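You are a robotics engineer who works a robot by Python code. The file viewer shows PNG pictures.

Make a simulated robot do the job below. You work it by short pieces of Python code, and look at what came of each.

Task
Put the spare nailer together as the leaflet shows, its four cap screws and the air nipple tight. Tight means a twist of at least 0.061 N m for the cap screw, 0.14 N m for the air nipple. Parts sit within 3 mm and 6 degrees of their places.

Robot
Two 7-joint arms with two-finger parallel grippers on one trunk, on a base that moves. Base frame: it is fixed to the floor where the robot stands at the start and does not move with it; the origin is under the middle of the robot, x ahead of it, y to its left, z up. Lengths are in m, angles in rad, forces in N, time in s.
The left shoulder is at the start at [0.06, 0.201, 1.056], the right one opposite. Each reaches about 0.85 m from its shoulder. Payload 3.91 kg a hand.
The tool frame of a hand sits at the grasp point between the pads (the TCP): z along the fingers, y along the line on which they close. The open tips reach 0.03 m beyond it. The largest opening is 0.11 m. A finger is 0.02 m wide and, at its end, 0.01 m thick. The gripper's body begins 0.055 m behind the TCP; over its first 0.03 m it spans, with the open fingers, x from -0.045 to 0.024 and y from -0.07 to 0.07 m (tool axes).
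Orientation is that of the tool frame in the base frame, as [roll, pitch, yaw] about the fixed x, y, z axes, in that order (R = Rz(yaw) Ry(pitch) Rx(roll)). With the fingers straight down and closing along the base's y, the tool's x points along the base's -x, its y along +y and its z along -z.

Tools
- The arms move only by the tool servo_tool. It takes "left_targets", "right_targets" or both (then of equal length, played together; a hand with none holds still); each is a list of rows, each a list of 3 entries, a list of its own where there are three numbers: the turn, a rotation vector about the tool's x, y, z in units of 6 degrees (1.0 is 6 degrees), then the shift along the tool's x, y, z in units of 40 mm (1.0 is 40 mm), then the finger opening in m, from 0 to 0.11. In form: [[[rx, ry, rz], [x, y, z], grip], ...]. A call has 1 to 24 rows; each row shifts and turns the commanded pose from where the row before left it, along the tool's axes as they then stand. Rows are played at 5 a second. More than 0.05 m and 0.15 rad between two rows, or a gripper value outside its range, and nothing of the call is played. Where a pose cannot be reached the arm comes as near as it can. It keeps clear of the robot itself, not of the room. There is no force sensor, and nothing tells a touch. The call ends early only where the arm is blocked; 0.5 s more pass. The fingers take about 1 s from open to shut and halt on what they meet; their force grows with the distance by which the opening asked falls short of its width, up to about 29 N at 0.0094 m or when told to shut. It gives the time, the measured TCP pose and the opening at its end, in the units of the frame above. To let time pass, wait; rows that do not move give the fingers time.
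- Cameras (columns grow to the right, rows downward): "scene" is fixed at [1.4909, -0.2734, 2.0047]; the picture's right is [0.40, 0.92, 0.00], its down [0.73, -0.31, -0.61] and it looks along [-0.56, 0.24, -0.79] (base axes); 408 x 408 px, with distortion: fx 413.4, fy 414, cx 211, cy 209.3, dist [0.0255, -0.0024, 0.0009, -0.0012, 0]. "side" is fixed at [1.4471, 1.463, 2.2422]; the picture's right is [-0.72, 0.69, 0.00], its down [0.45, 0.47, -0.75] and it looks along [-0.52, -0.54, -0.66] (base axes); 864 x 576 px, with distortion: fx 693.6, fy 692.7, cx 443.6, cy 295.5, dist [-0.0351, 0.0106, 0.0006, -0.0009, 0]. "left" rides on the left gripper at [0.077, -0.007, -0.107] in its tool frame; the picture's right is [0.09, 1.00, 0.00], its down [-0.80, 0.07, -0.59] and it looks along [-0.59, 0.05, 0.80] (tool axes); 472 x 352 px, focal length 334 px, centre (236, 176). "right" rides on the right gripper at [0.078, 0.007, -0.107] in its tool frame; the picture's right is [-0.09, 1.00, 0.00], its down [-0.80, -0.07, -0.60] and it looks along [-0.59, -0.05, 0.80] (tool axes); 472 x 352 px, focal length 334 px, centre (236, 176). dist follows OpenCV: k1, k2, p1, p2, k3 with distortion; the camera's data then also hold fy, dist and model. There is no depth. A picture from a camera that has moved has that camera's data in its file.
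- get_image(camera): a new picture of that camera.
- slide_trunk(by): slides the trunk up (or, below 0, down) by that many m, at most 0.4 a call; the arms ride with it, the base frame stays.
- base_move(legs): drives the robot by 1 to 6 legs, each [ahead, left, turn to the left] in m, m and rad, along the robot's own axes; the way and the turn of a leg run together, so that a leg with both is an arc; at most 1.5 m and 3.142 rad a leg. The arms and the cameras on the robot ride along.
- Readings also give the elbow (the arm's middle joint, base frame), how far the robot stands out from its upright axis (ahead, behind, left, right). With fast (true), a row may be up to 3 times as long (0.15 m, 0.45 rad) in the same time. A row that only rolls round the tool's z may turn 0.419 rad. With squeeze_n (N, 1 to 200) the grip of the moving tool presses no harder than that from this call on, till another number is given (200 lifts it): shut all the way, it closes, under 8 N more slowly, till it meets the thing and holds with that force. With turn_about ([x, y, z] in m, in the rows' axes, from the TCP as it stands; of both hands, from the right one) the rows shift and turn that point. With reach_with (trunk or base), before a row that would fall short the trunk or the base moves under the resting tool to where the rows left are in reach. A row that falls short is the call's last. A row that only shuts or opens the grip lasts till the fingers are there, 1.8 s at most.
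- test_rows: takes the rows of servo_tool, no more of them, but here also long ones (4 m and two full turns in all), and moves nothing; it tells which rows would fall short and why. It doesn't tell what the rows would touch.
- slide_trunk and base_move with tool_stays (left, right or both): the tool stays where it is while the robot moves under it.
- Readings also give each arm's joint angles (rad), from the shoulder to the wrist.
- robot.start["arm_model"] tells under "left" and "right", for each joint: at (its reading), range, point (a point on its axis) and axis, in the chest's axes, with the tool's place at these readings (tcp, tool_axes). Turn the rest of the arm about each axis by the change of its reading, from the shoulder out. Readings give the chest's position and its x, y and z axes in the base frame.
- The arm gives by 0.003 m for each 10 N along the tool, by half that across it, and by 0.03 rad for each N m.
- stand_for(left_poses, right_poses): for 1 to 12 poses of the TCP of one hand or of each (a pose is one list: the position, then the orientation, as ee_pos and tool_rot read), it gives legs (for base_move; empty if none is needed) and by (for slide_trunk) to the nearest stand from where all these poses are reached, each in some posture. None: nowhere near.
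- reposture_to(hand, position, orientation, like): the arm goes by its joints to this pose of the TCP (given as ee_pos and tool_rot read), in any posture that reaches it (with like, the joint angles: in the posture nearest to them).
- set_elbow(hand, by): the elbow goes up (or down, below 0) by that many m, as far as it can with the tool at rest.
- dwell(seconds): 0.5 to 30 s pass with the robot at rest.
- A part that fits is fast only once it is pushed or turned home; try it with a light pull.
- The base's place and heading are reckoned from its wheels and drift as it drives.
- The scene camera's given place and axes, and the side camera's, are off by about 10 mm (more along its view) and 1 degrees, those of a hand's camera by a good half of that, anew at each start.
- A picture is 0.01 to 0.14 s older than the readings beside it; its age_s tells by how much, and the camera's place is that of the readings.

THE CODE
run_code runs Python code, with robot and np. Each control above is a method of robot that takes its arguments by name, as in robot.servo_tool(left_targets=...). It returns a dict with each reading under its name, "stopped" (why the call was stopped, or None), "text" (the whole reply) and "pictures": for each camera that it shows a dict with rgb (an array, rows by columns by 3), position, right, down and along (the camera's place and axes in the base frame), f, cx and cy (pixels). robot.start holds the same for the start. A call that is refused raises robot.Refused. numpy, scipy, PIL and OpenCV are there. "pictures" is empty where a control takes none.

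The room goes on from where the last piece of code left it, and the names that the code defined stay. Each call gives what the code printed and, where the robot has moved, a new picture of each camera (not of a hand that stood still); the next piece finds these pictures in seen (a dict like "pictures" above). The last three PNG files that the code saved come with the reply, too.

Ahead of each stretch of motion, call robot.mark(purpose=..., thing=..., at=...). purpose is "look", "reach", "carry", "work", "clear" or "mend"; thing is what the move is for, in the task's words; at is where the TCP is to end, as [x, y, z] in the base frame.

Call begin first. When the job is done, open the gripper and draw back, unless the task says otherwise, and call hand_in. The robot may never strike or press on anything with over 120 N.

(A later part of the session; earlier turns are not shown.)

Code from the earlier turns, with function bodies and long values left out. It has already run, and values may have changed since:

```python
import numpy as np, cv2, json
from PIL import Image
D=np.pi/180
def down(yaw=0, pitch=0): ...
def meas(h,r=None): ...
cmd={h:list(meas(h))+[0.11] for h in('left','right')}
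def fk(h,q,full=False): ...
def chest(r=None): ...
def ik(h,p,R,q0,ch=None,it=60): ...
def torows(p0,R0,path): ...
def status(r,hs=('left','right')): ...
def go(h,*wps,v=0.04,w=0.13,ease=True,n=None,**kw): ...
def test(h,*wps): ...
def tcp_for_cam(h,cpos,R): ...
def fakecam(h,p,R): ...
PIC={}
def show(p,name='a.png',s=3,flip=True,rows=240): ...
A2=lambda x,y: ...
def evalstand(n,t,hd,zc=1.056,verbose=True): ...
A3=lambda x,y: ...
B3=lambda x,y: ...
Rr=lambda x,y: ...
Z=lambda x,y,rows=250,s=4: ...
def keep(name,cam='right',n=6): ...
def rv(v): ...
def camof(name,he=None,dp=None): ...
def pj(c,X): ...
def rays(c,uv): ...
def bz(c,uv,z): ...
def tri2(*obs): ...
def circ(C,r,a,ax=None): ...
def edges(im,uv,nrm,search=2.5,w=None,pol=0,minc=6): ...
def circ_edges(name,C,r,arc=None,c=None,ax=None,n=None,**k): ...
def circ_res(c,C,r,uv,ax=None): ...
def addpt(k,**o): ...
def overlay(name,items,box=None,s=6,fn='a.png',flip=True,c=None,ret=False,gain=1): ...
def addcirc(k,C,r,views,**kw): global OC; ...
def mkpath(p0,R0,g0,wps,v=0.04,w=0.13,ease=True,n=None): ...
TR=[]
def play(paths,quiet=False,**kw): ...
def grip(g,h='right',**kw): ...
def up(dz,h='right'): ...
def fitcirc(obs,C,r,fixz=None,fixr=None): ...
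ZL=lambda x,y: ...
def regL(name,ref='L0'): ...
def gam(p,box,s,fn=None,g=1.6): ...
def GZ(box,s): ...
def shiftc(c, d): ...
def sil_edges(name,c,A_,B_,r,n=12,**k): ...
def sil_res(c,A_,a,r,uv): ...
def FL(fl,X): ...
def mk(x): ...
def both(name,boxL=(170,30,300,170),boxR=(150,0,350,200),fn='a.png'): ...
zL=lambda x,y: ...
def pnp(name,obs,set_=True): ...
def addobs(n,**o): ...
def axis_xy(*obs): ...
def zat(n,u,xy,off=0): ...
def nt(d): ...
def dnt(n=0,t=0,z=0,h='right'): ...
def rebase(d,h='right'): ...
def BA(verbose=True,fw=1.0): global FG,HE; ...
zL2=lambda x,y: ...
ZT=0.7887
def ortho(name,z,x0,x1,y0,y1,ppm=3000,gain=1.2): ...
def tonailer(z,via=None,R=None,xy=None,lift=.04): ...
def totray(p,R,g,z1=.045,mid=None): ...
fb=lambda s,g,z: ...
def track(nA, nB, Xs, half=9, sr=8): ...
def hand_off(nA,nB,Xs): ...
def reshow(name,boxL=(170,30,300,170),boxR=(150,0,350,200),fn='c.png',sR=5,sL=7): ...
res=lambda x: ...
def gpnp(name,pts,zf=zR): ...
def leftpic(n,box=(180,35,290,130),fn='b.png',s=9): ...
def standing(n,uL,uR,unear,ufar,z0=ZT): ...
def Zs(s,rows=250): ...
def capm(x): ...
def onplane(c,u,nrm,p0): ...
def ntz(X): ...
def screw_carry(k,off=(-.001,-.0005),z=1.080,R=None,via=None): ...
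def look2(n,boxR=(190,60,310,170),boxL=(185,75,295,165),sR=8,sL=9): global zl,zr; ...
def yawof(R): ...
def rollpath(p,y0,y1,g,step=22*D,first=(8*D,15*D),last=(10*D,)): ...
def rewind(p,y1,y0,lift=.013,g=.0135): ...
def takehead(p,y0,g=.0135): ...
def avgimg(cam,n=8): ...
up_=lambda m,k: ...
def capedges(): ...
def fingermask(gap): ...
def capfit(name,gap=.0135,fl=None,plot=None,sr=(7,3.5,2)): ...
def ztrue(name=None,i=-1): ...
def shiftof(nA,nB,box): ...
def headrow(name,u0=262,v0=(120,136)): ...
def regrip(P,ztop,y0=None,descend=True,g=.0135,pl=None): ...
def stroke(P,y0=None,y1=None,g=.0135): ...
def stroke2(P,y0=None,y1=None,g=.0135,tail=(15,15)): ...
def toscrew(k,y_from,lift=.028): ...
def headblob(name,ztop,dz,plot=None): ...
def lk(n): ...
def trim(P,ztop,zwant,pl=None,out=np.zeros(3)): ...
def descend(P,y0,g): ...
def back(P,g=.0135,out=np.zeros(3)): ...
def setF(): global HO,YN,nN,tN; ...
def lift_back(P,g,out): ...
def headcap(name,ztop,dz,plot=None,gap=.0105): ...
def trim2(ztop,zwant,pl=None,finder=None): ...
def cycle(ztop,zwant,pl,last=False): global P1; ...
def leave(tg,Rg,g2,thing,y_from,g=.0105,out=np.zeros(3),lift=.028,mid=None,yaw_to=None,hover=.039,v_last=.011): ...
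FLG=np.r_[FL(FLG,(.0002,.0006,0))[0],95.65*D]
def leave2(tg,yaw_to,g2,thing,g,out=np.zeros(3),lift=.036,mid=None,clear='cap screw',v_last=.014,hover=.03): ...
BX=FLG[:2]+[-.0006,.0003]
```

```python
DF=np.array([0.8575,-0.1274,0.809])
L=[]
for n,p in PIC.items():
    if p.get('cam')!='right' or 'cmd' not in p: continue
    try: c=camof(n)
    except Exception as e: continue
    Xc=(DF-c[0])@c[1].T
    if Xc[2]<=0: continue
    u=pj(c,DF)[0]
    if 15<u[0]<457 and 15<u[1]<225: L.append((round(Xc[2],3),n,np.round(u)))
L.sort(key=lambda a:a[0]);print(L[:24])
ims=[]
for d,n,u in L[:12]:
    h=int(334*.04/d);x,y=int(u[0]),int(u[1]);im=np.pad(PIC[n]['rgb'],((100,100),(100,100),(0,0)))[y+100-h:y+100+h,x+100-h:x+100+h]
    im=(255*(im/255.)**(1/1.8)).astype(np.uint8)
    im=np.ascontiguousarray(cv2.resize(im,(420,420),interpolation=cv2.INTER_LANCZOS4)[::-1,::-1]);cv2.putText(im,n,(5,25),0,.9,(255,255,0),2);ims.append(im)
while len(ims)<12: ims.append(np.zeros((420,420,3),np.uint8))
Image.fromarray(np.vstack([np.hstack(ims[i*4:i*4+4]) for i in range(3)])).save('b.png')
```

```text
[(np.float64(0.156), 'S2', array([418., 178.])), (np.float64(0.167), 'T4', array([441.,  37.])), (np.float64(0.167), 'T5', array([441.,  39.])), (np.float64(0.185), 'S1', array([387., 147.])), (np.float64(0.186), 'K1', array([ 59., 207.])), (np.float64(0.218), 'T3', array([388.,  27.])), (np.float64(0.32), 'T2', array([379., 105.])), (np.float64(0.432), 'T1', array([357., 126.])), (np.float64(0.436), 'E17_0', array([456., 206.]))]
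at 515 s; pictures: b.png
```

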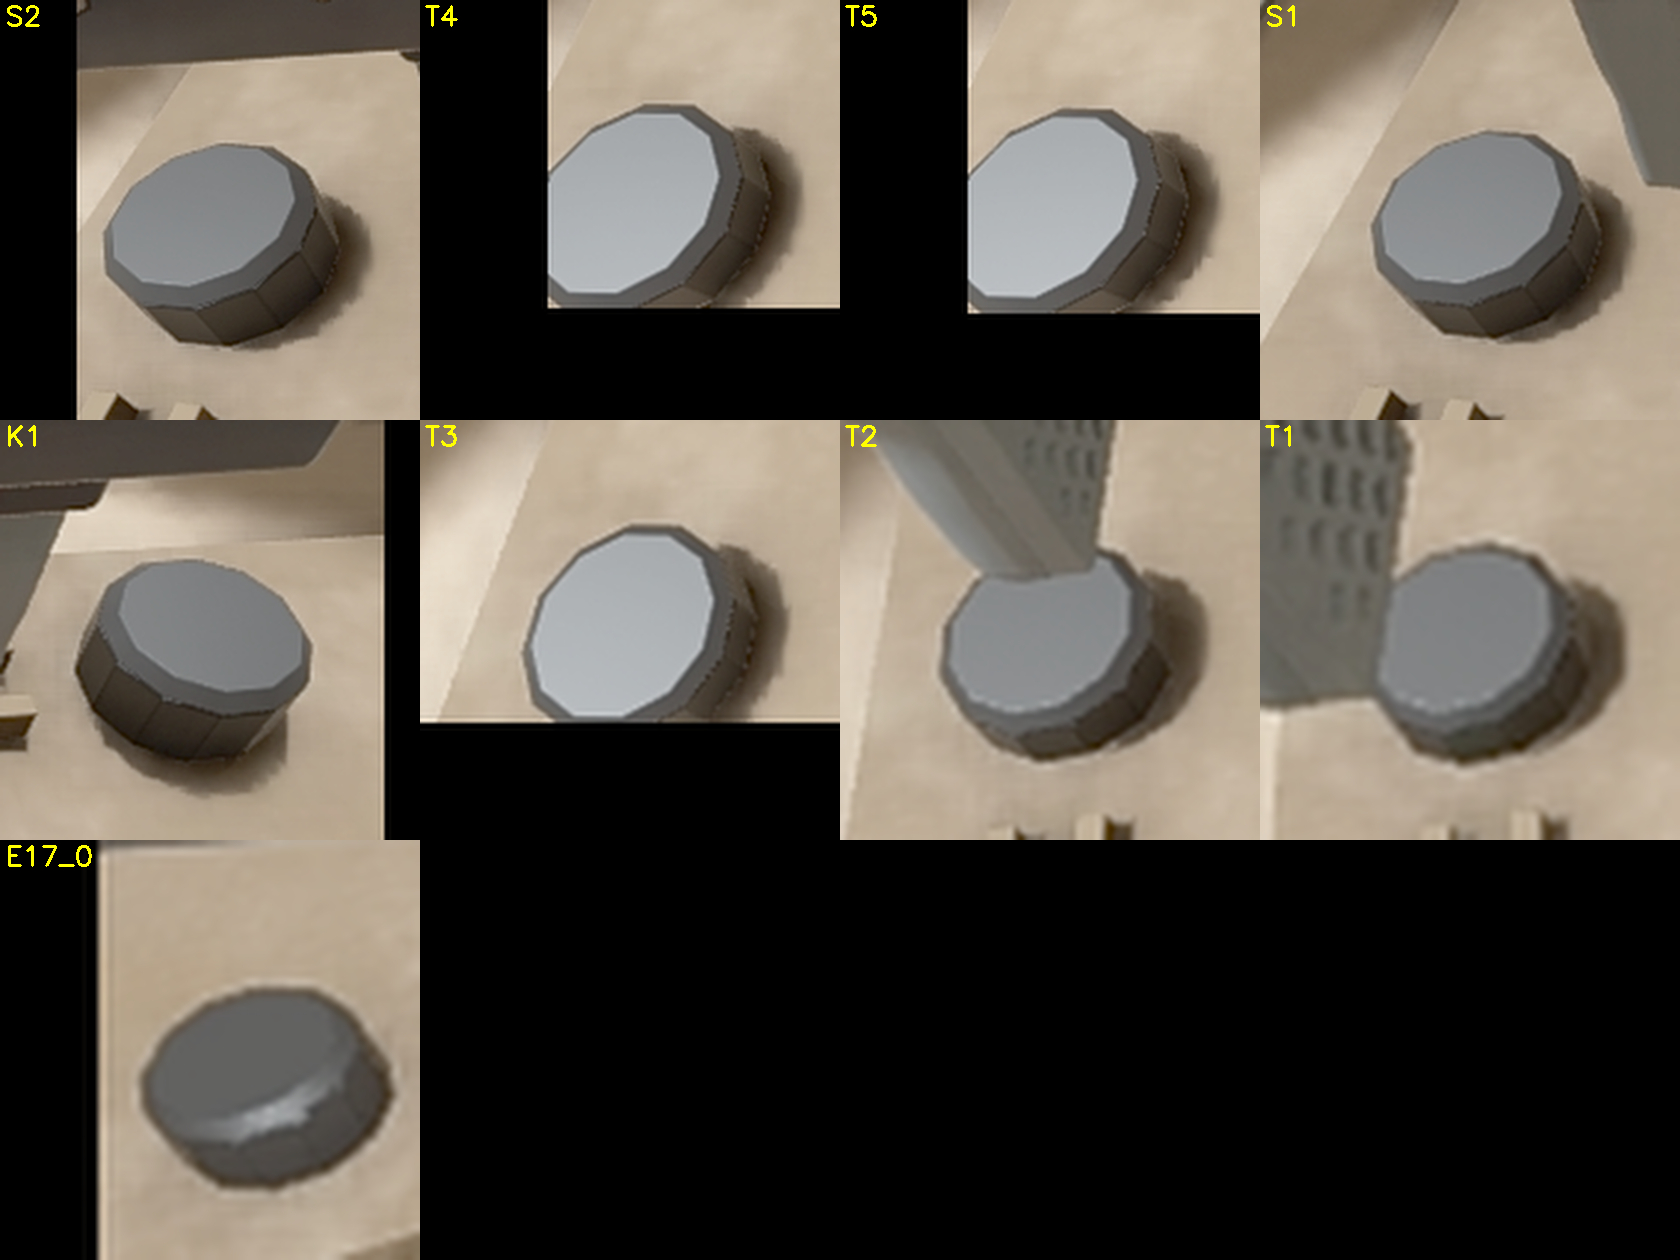

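```python
from scipy.ndimage import map_coordinates
from scipy.optimize import least_squares
def edgepts(img,u,nrm,rng,thr=.03,tang=1.):
    ss=np.arange(-rng-1.5,rng+1.51,.25);ti=np.array([-nrm[1],nrm[0]])
    G=u+ss[:,None,None]*nrm+np.array([-tang,0,tang])[None,:,None]*ti
    pr=np.stack([map_coordinates(img[...,k],[G[...,1],G[...,0]],order=1,mode='nearest').mean(1) for k in range(3)],1)
    g=np.linalg.norm(pr[6:]-pr[:-6],axis=1);sm=ss[3:-3];gw=g*np.exp(-.5*(sm/(rng*.9))**2);i=np.argmax(gw)
    if g[i]<thr or i in(0,len(g)-1): return None
    k=slice(max(0,i-2),i+3);return u+np.sum(sm[k]*g[k]**4)/np.sum(g[k]**4)*nrm
def poly(xy,R,a,z,N=12):
    an=a+np.arange(N+1)*2*np.pi/N;return np.c_[xy[0]+R*np.cos(an),xy[1]+R*np.sin(an),np.full(N+1,z)]
def fitgen(names,model,x0,sig,rngs=(4,3,2,1.5),plot=None,mask=None,cams=None,thr=.03,s=6,gm=1.8):
    """model(x,c,k)-> list of (A,B) visible segments (same visibility for given k-frozen x)"""
    x=np.array(x0,float);x0=x.copy();cams=cams or [camof(n) for n in names]
    for rg in rngs:
        xf=x.copy();data=[]
        for j,(n,c) in enumerate(zip(names,cams)):
            img=(PIC[n]['rgb']/255.)**(1/gm);S=np.array(model(x,xf,c,j));ua=pj(c,S[:,0]);ub=pj(c,S[:,1]);rows=[]
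            for i in range(len(S)):
                l=np.linalg.norm(ub[i]-ua[i])
                if l<.3: continue
                di=(ub[i]-ua[i])/l;ni=np.array([-di[1],di[0]]);m=max(1,int(l/2.2))
                for f in (np.arange(m)+.5)/m*.8+.1:
                    u=pj(c,S[i,0]+f*(S[i,1]-S[i,0]))[0]
                    if not(3<u[0]<468 and 3<u[1]<348) or (mask and not mask(j,u)): continue
                    q=edgepts(img,u,ni,rg,thr)
                    if q is not None: rows.append([i,f,*q,*ni])
            data.append(np.array(rows))
        def res(x):
            o=[]
            for j,(c,d) in enumerate(zip(cams,data)):
                S=np.array(model(x,xf,c,j));i=d[:,0].astype(int);P=S[i,0]+d[:,1:2]*(S[i,1]-S[i,0]);o.append(np.sum((pj(c,P)-d[:,2:4])*d[:,4:6],1)/.4)
            return np.r_[np.concatenate(o),(x-x0)/sig]
        so=least_squares(res,x,x_scale=np.array(sig),loss='cauchy');x=so.x
    e=so.fun[:-len(x)]*.4;print('n',len(e),'inl',int((abs(e)<.6).sum()))
    if plot:
        ims=[]
        for j,(n,c) in enumerate(zip(names,cams)):
            S=np.array(model(x,x,c,j));u=pj(c,S.reshape(-1,3));m=(u.max(0)+u.min(0))/2;h=int((u.max(0)-u.min(0)).max()*.7)+3;sc=600/(2*h);X0,Y0=int(m[0])-h,int(m[1])-h
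            im=np.pad(PIC[n]['rgb'],((150,150),(150,150),(0,0)))[Y0+150:Y0+150+2*h,X0+150:X0+150+2*h];im=cv2.resize((255*(im/255.)**(1/gm)).astype(np.uint8),(600,600),interpolation=cv2.INTER_LANCZOS4)
            q=np.int32((u-[X0,Y0]+.5)*sc).reshape(-1,2,2)
            for a,b in q: cv2.line(im,tuple(a),tuple(b),(0,255,0),1)
            ims.append(im[::-1,::-1])
        Image.fromarray(np.hstack(ims)).save(plot)
    return x
def defl(x,xf,c,j):
    # x: R1,R2,a,z1,z2, then per-picture xy
    R1,R2,a,z1,z2=x[:5];xy=x[5+2*j:7+2*j];S=[]
    T=poly(xy,R1,a,z1);M=poly(xy,R2,a,z2);B=poly(xy,R2,a,ZT)
    for k in range(12):
        S.append((T[k],T[k+1]));an=xf[2]+(k+.5)*np.pi/6;v=c[0][:2]-xf[5+2*j:7+2*j];cs=(v@[np.cos(an),np.sin(an)]-xf[1])/np.linalg.norm(v)
        if cs>.2: S.append((M[k],M[k+1]));S.append((B[k],B[k+1]))
    return S
for a0 in (0,10,20):
    x=fitgen(['S2','S1','K1'],defl,[.0165,.0195,a0*D,.809,.806]+[.8575,-.1274]*3,[.003,.003,.3,.003,.003]+[.003]*6,plot='b%d.png'%a0,rngs=(5,4,3,2,1.5));print(np.round(x,4),x[2]/D)
```

```text
n 432 inl 374
[ 0.0171  0.0196 -0.1019  0.8076  0.8042  0.8576 -0.1253  0.8592 -0.1263  0.8593 -0.1242] -5.83916950310316
n 436 inl 371
[ 0.0171  0.0197  0.4195  0.8075  0.8042  0.8577 -0.1253  0.8593 -0.1263  0.8593 -0.1241] 24.03665389801995
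n 432 inl 373
[ 0.0171  0.0197  0.4222  0.8076  0.8042  0.8576 -0.1253  0.8592 -0.1263  0.8593 -0.1242] 24.18769702997246
at 515 s; pictures: b0.png, b10.png, b20.png
```

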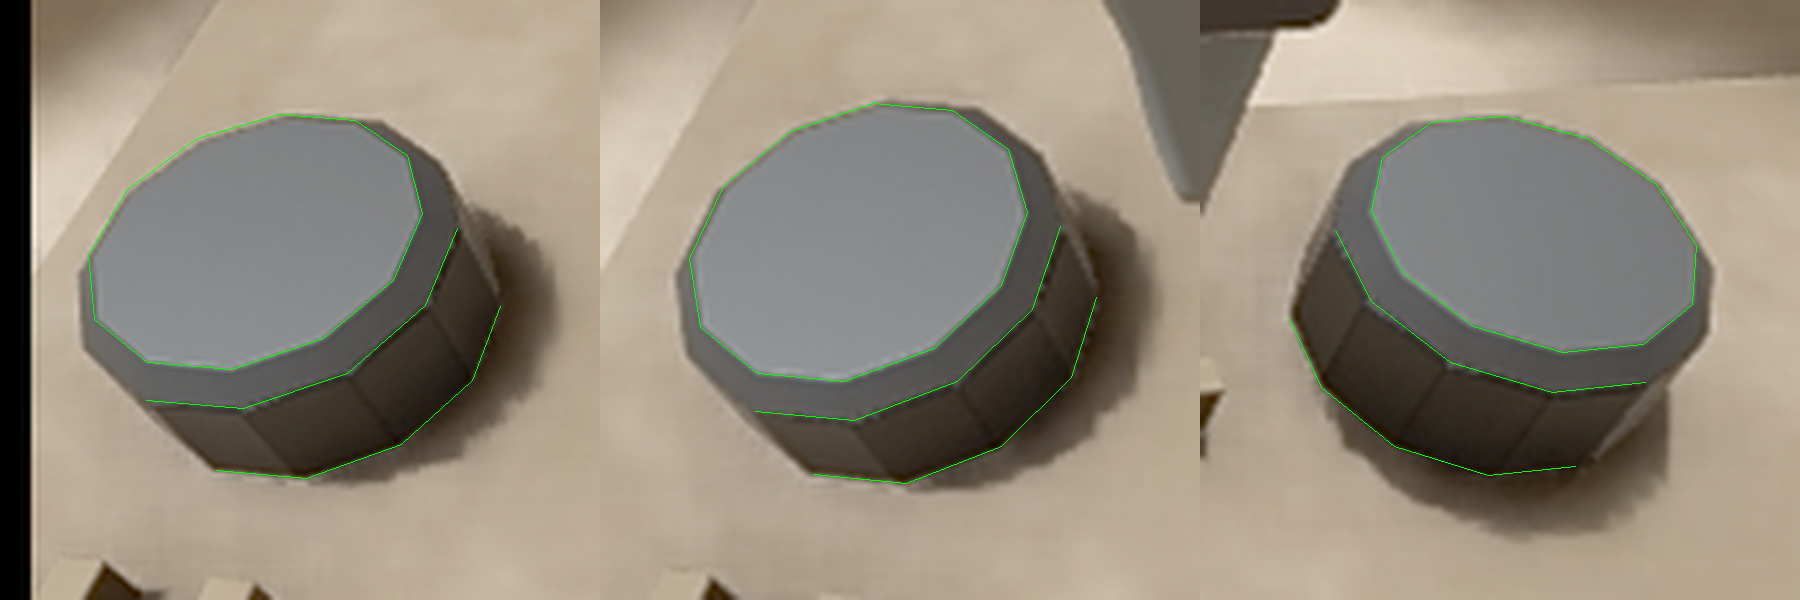

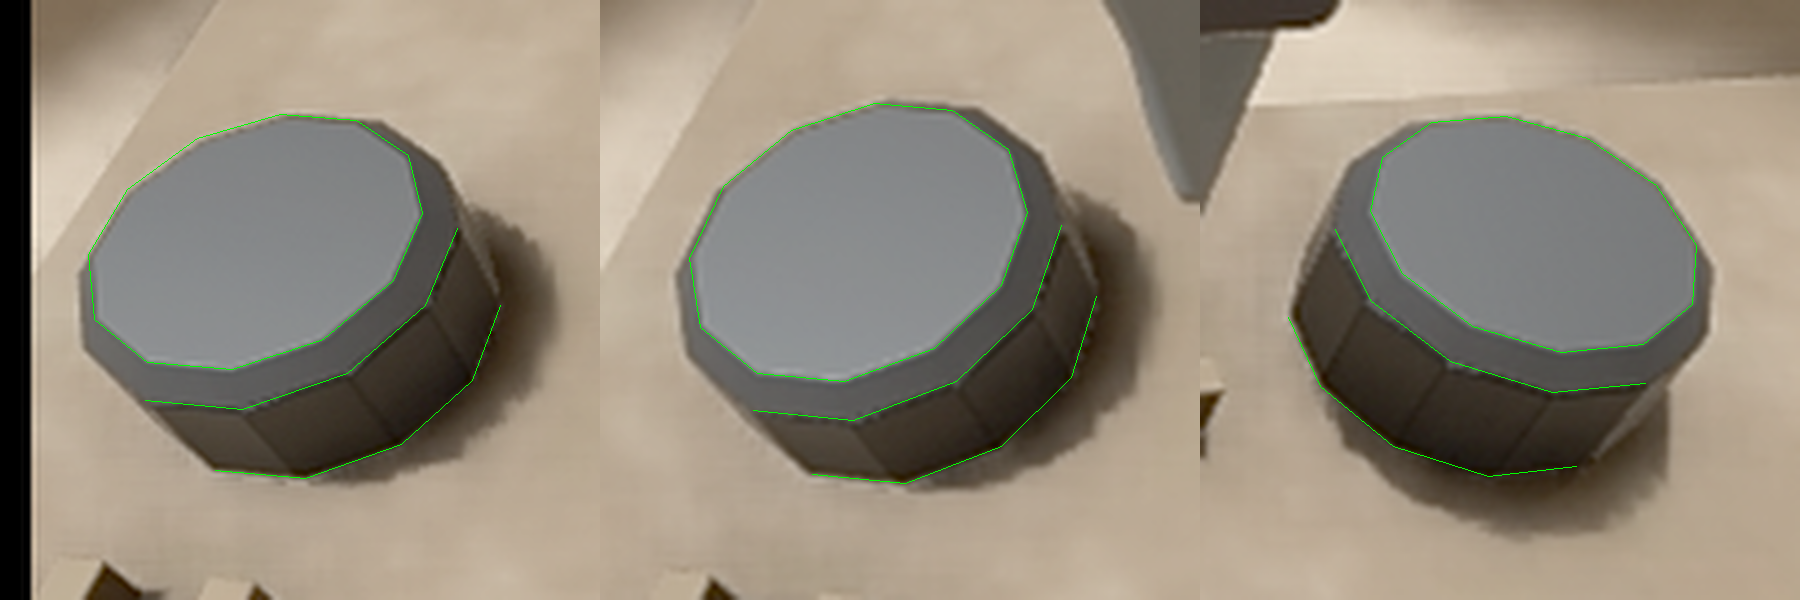

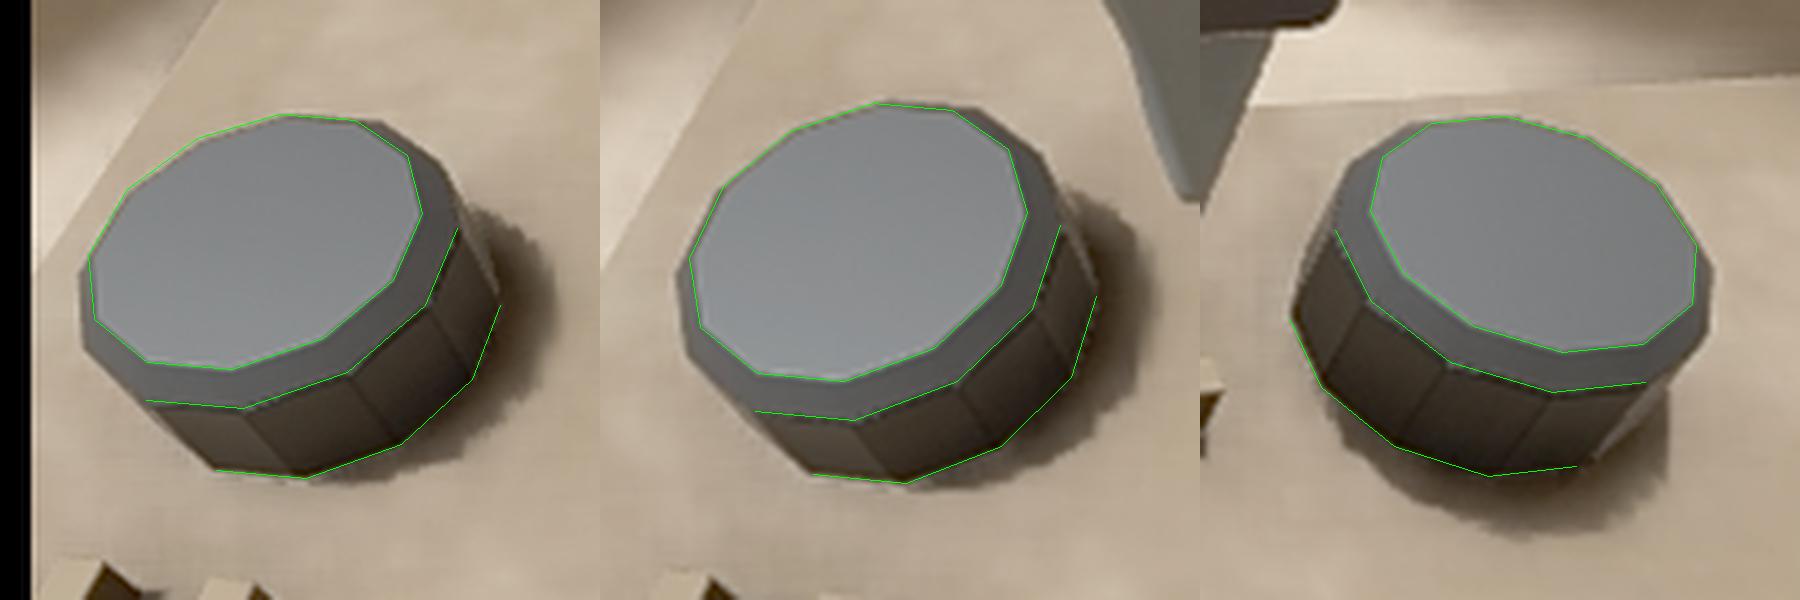

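```python
for n in ['T1','T2','T3','T4','S1','S2','K1','M1','M2','M3']:
    print(n,PIC[n]['cmd'][0],round(yawof(PIC[n]['cmd'][1])/D,1))
Image.fromarray(np.hstack([cv2.resize(PIC[n]['rgb'][:260][::-1,::-1].copy(),None,fx=2,fy=2,interpolation=cv2.INTER_LANCZOS4) for n in ['T1','S1']])).save('a.png')
sc=seen['scene']['rgb'];Image.fromarray(cv2.resize(sc[150:400,30:350],None,fx=4,fy=4,interpolation=cv2.INTER_LANCZOS4)).save('b.png')
sd=seen['side']['rgb'];Image.fromarray(cv2.resize(sd[90:450,90:450],None,fx=3.5,fy=3.5,interpolation=cv2.INTER_LANCZOS4)).save('c.png')
# earlier TCP places near there
for h,p,R,*_ in TR:
    if h=='right' and p[2]<.86 and p[1]>-.2: print(np.round(p,3),round(yawof(R)/D,1))
```

```text
T1 [ 0.725 -0.265  1.09 ] -0.0
T2 [ 0.8   -0.255  1.   ] 3.0
T3 [ 0.905 -0.213  0.935] 15.0
T4 [ 0.9125 -0.2159  0.876 ] 15.0
S1 [ 0.8635 -0.2058  0.86  ] 20.0
S2 [ 0.8668 -0.2068  0.8268] 20.0
K1 [ 0.754  -0.1715  0.84  ] 97.2
M1 [ 0.9022 -0.3167  0.842 ] -82.7
M2 [ 0.8947 -0.3219  0.8188] -82.7
M3 [ 0.8947 -0.3219  0.8188] -82.7
[ 0.754 -0.172  0.84 ] 97.2
[ 0.753 -0.171  0.822] 97.2
[ 0.753 -0.171  0.822] 97.2
[ 0.987 -0.103  0.852] 6.7
[ 0.986 -0.104  0.825] 6.7
[ 0.986 -0.104  0.825] 6.7
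at 515 s; pictures: a.png, b.png, c.png
```

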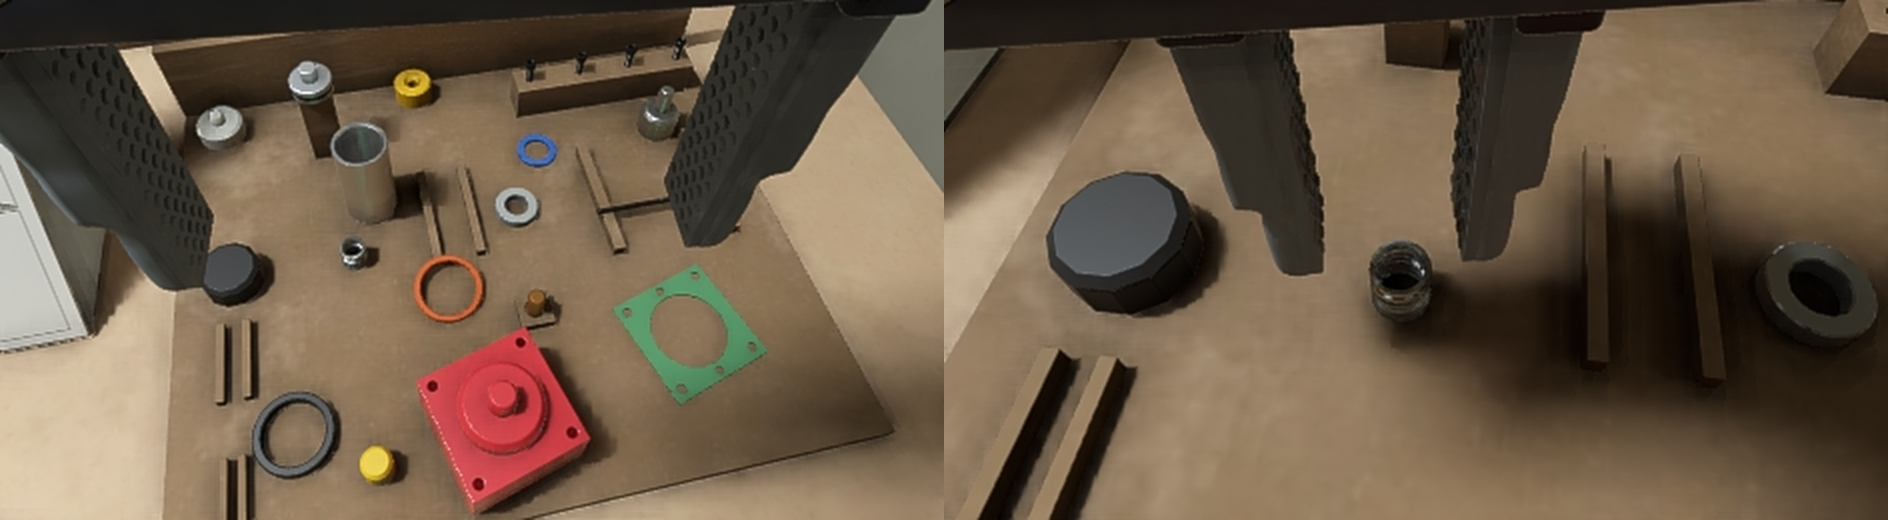

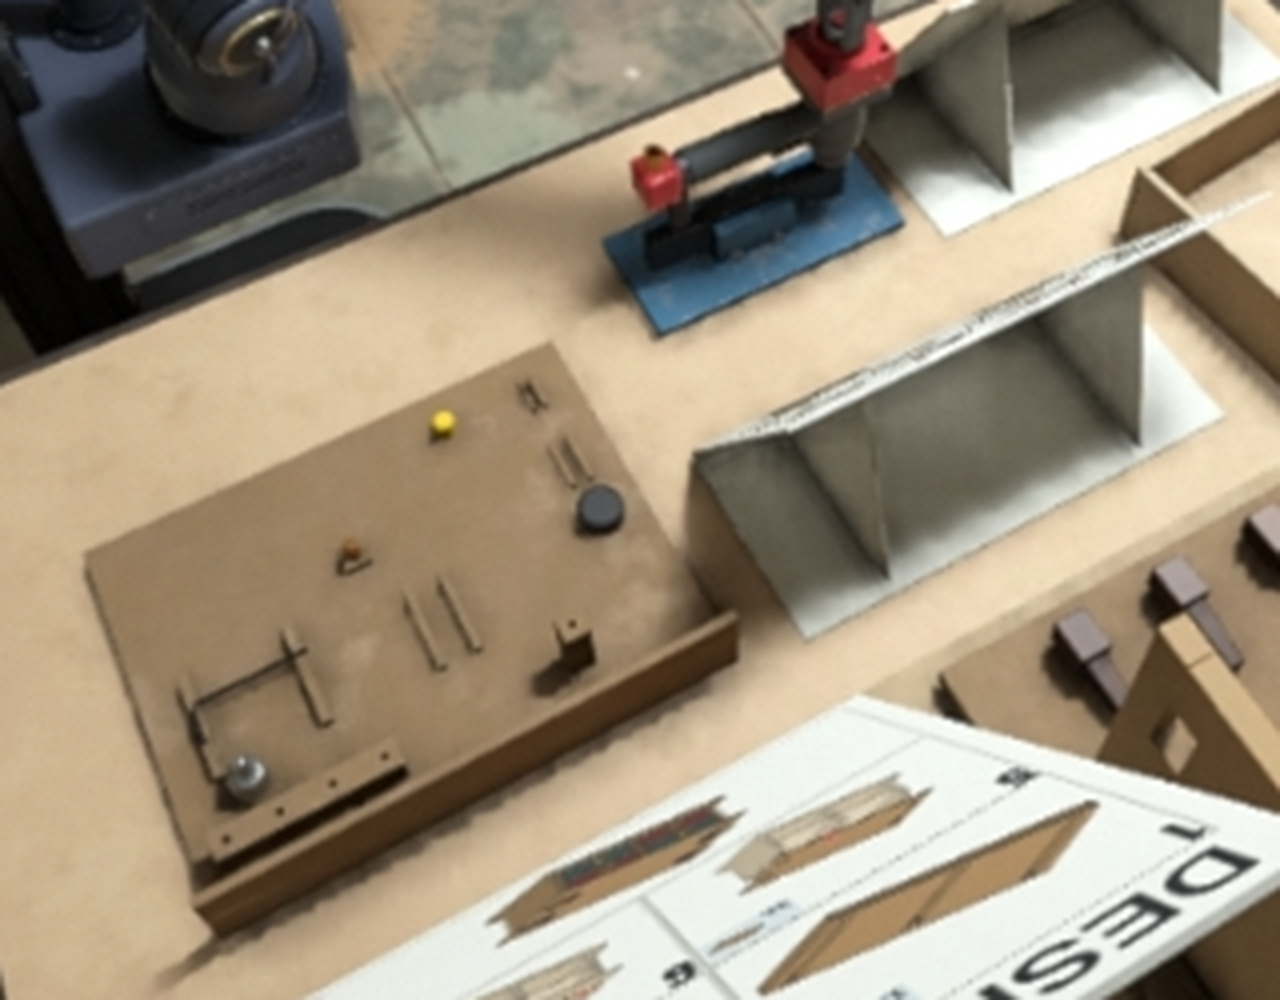

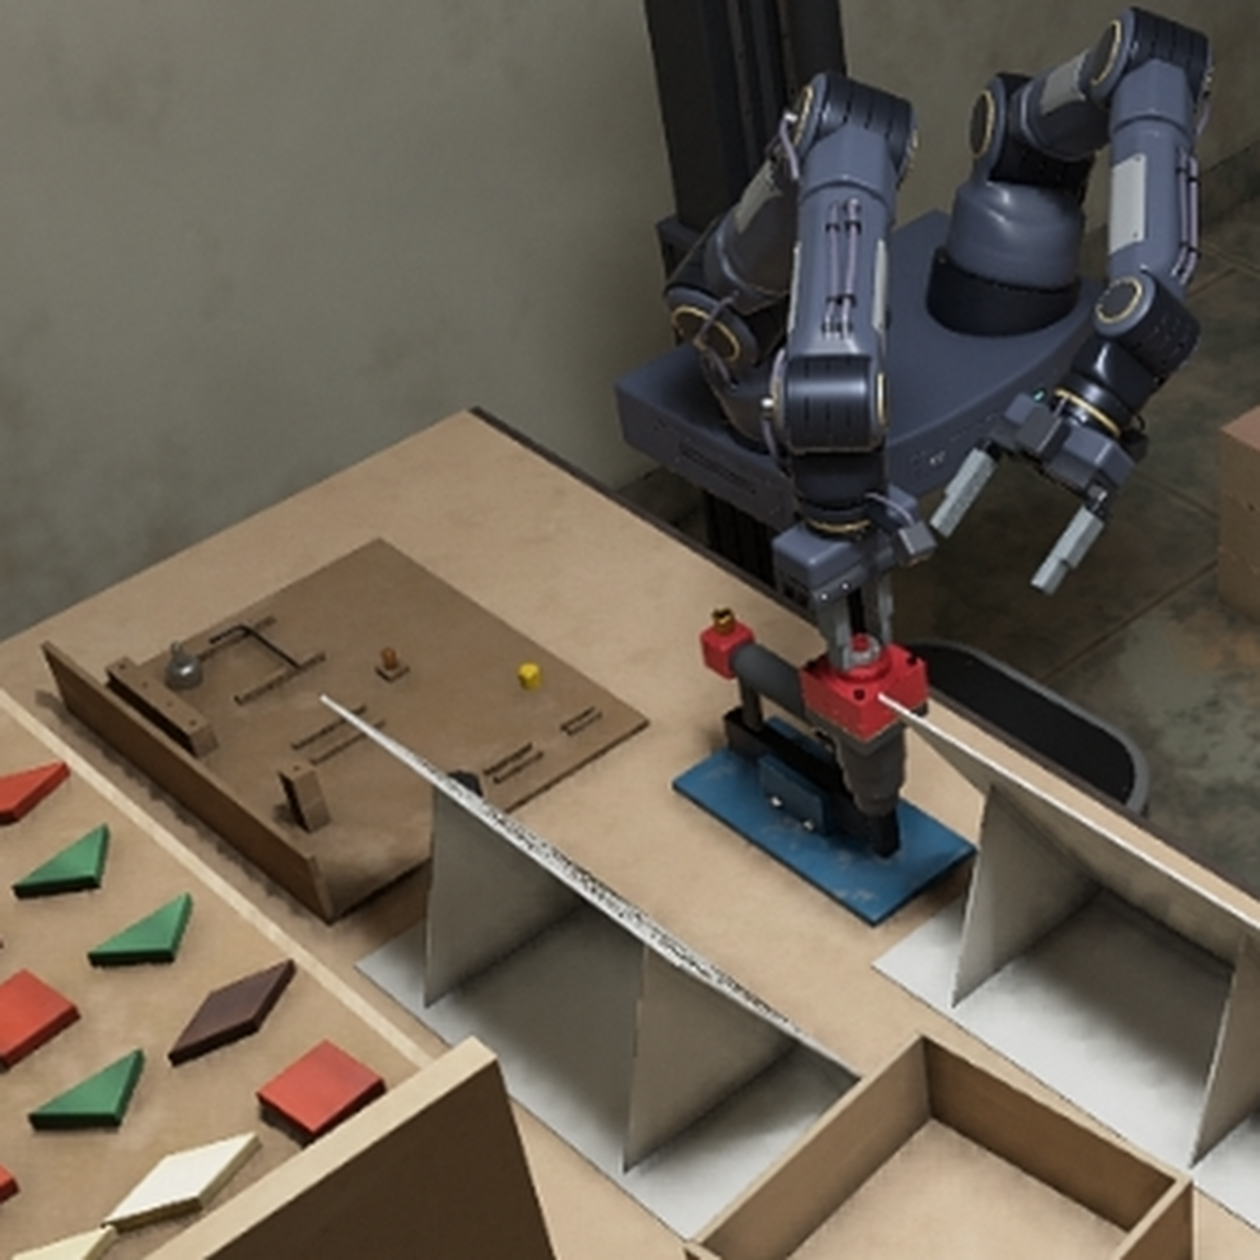

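```python
ks=list(PIC.keys());print(ks[:60])
import glob,os
print(sorted(glob.glob('*.png'),key=os.path.getmtime))
```

```text
['near1', 'near2', 'near3', 'sc2', 'sd2', 'r_stand', 'T1', 'L0', 'T2', 'T3', 'T4', 'T5', 'H1', 'H2', 'L1', 'H3', 'LH3', 'H4', 'LH4', 'B1', 'B2', 'H5', 'LH5', 'H6', 'LH6', 'H7', 'LH7', 'P1', 'P2', 'H8', 'LH8', 'H9', 'LH9', 'H10', 'LH10', 'H11', 'LH11', 'H12', 'LH12', 'K1', 'K2', 'H13', 'LH13', 'H14', 'LH14', 'O1', 'LO1', 'O2', 'H15', 'LH15', 'O3', 'O4', 'O5', 'H16', 'LH16', 'G1', 'LG1', 'G2', 'G3', 'H17']
['d.png', 'b0.png', 'b10.png', 'b20.png', 'a.png', 'b.png', 'c.png']
at 515 s; pictures: none, as the robot has not moved
```

```python
for n,f in zip(['near1','near2','near3'],'abc'):
    im=PIC[n]['rgb'];Image.fromarray(cv2.resize(np.ascontiguousarray(im[::-1,::-1]),None,fx=3.5,fy=3.5,interpolation=cv2.INTER_LANCZOS4)).save(f+'.png')
```

```text
at 515 s; pictures: a.png, b.png, c.png
```

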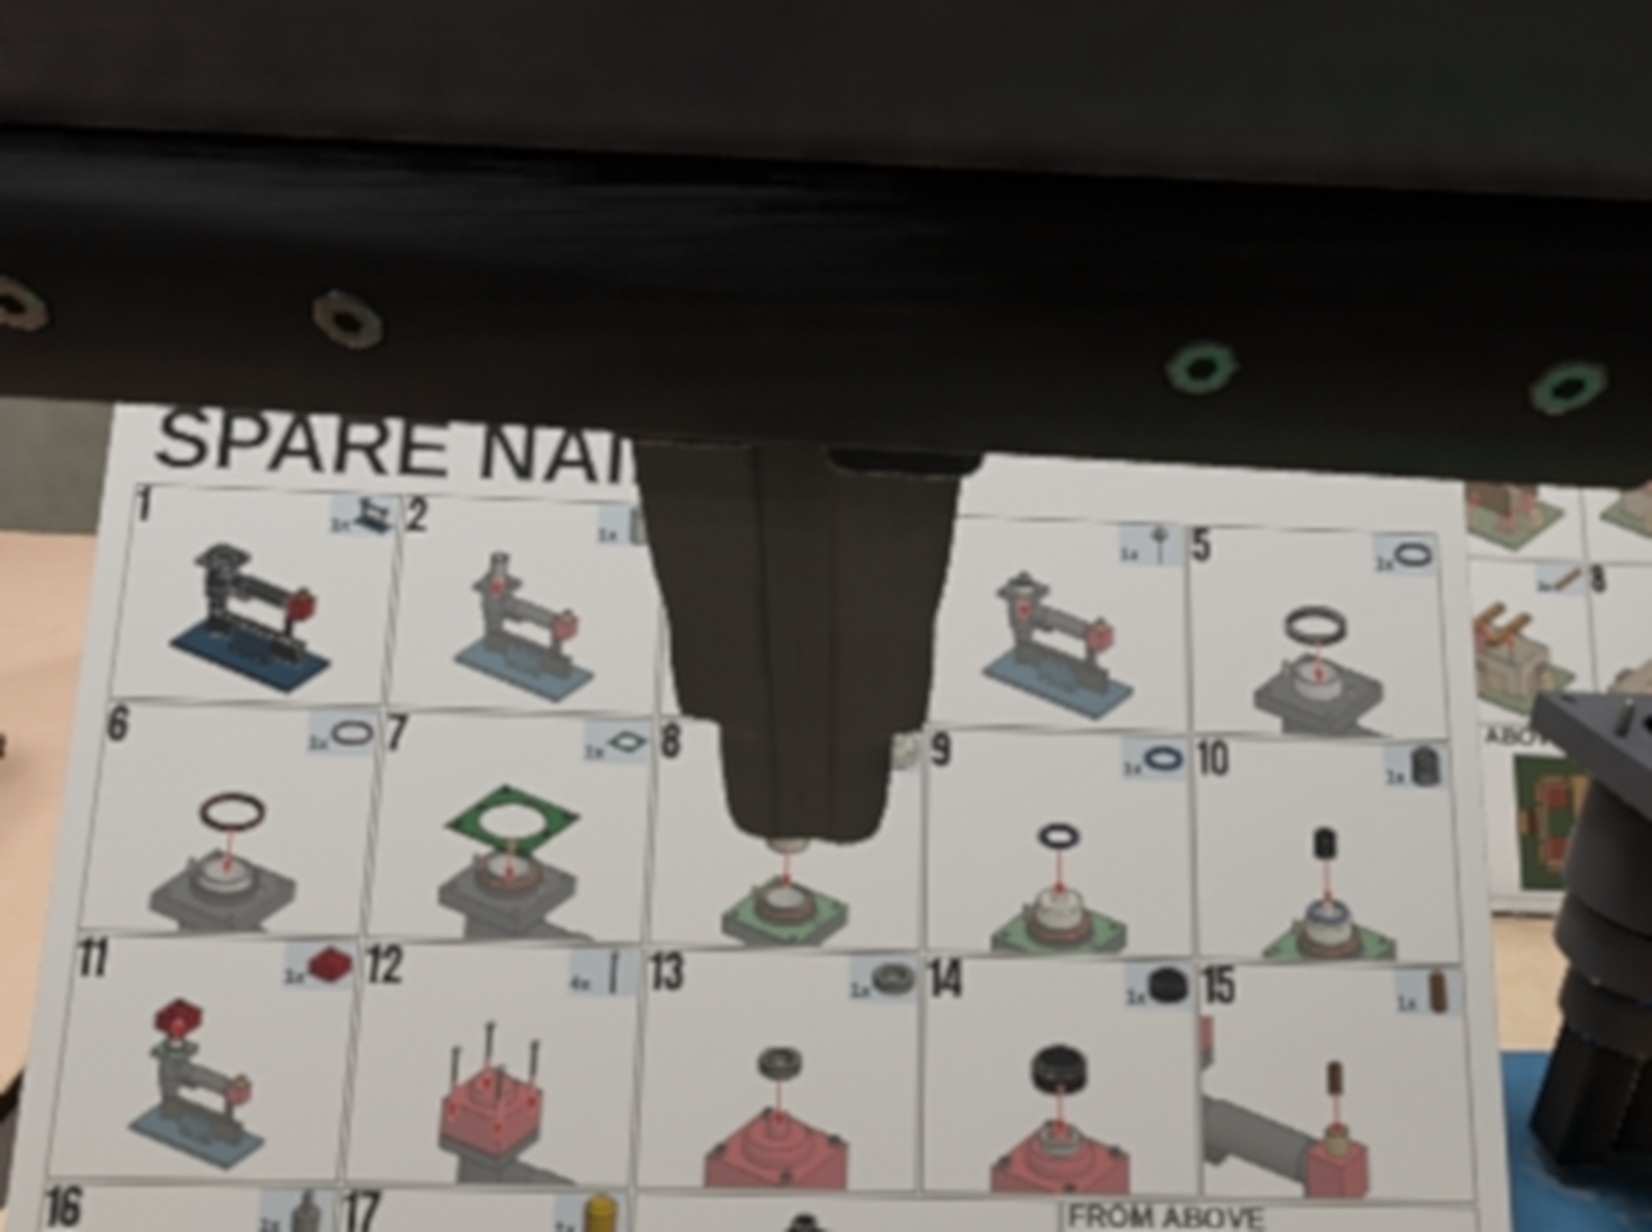

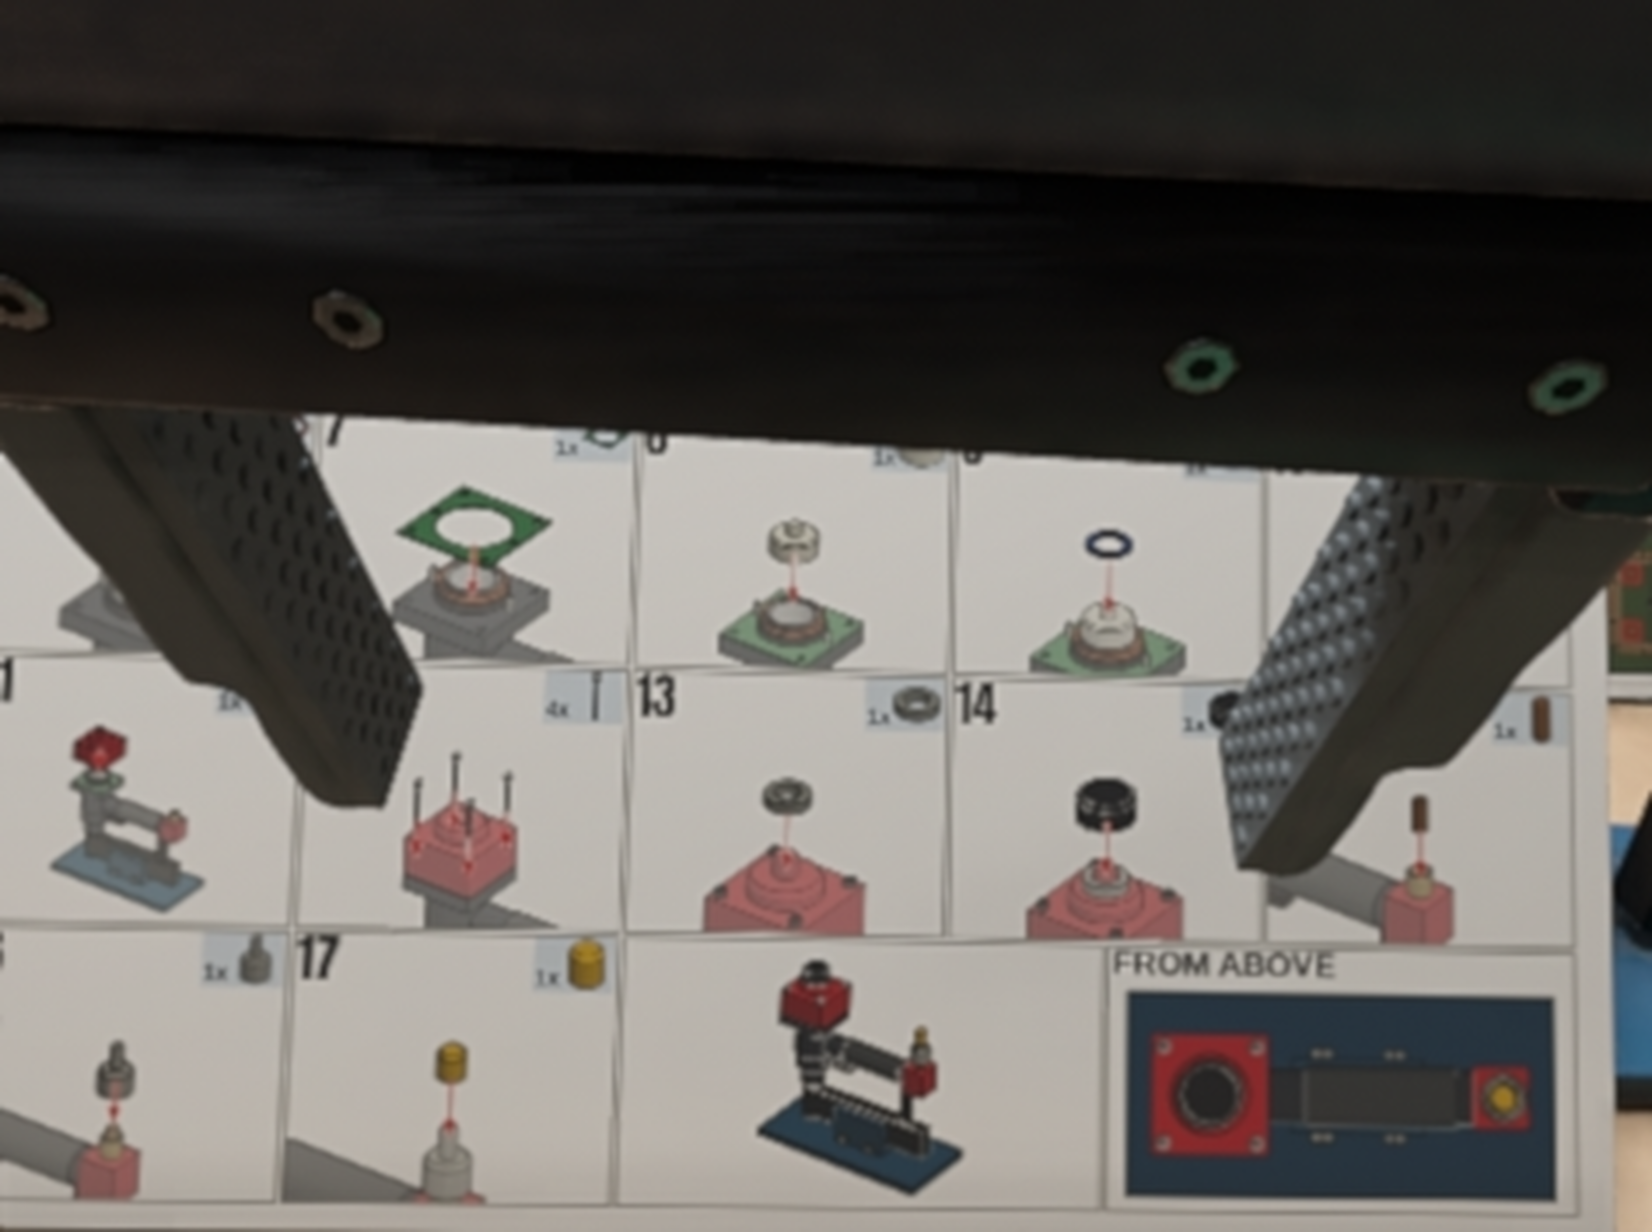

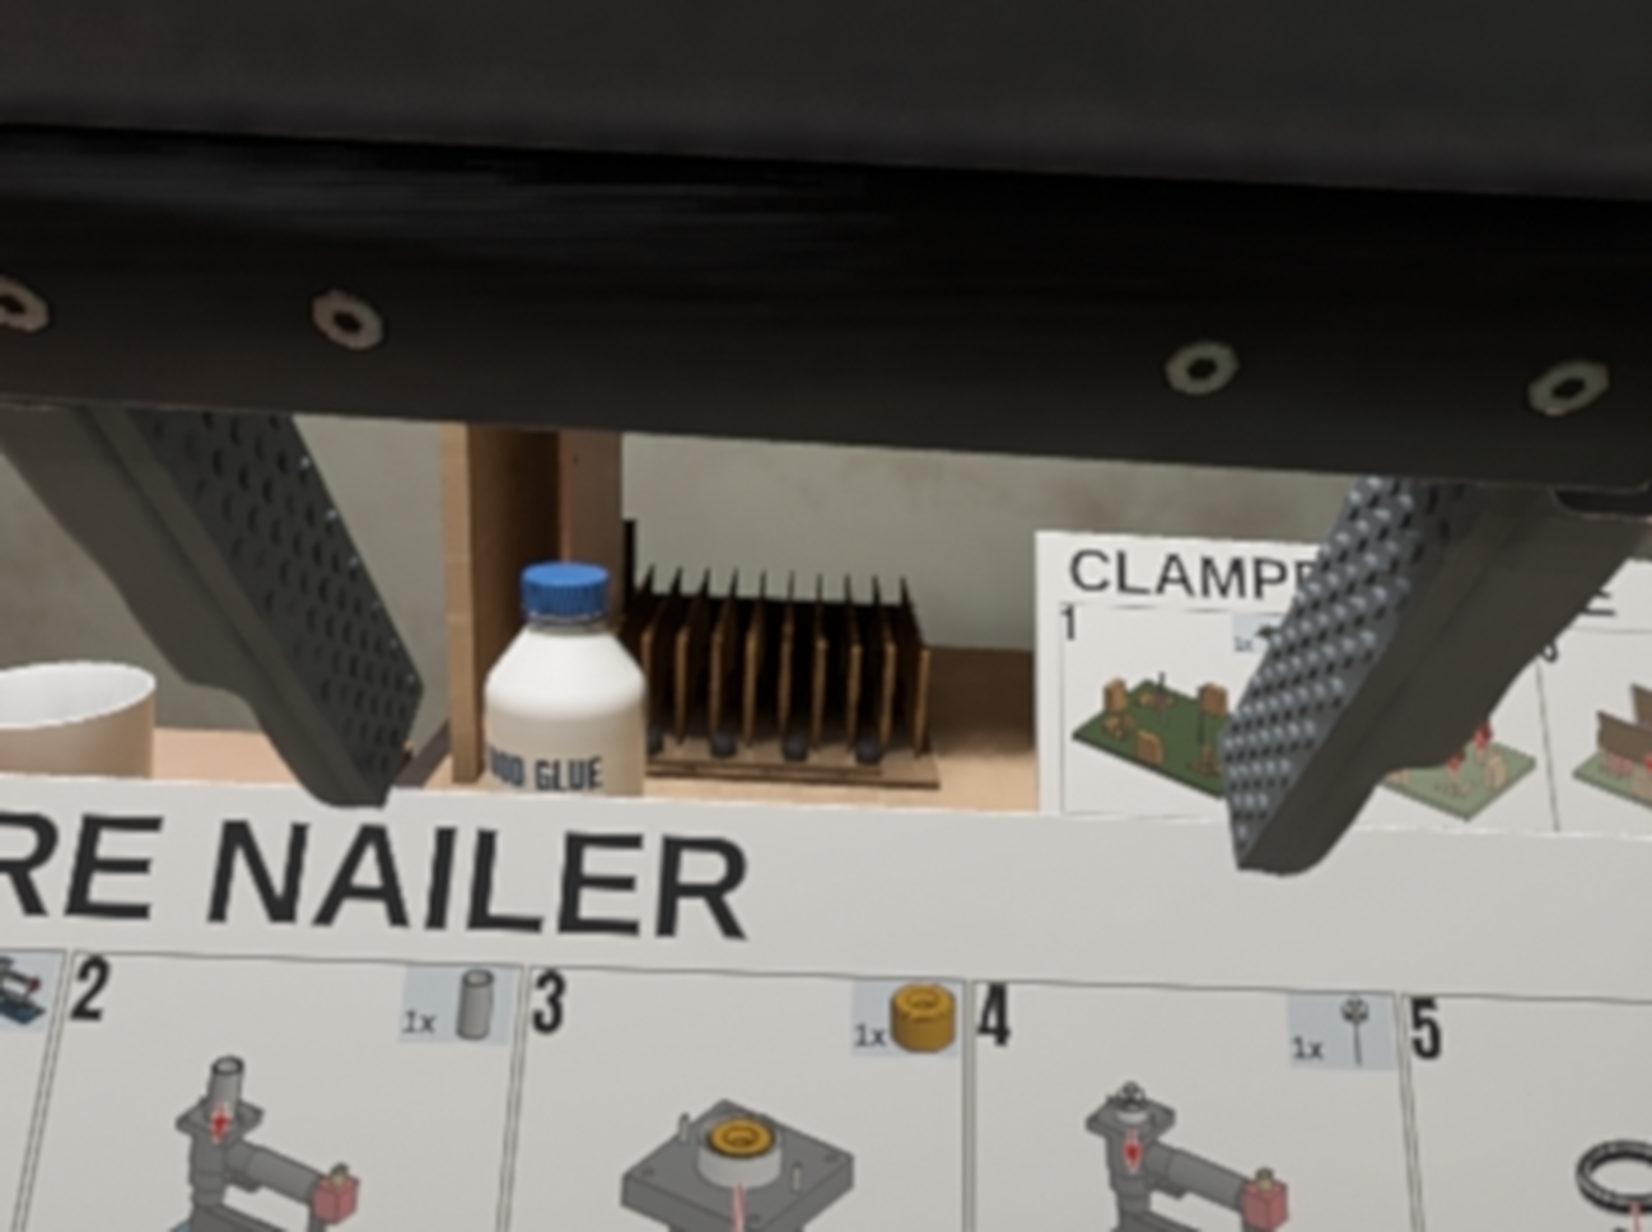

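```python
im=np.ascontiguousarray(PIC['near2']['rgb'][::-1,::-1])
def cz(x0,y0,x1,y1,s,g=1.5):
    sub=im[int(y0/3.5):int(y1/3.5),int(x0/3.5):int(x1/3.5)];sub=(255*(sub/255.)**(1/g)).astype(np.uint8);return cv2.resize(sub,None,fx=s,fy=s,interpolation=cv2.INTER_LANCZOS4)
Image.fromarray(cz(740,940,1580,1210,7.5)).save('a.png')
Image.fromarray(cz(1000,760,1480,945,13)).save('b.png')
Image.fromarray(cz(0,1020,540,1205,12)).save('c.png')
```

```text
at 515 s; pictures: a.png, b.png, c.png
```

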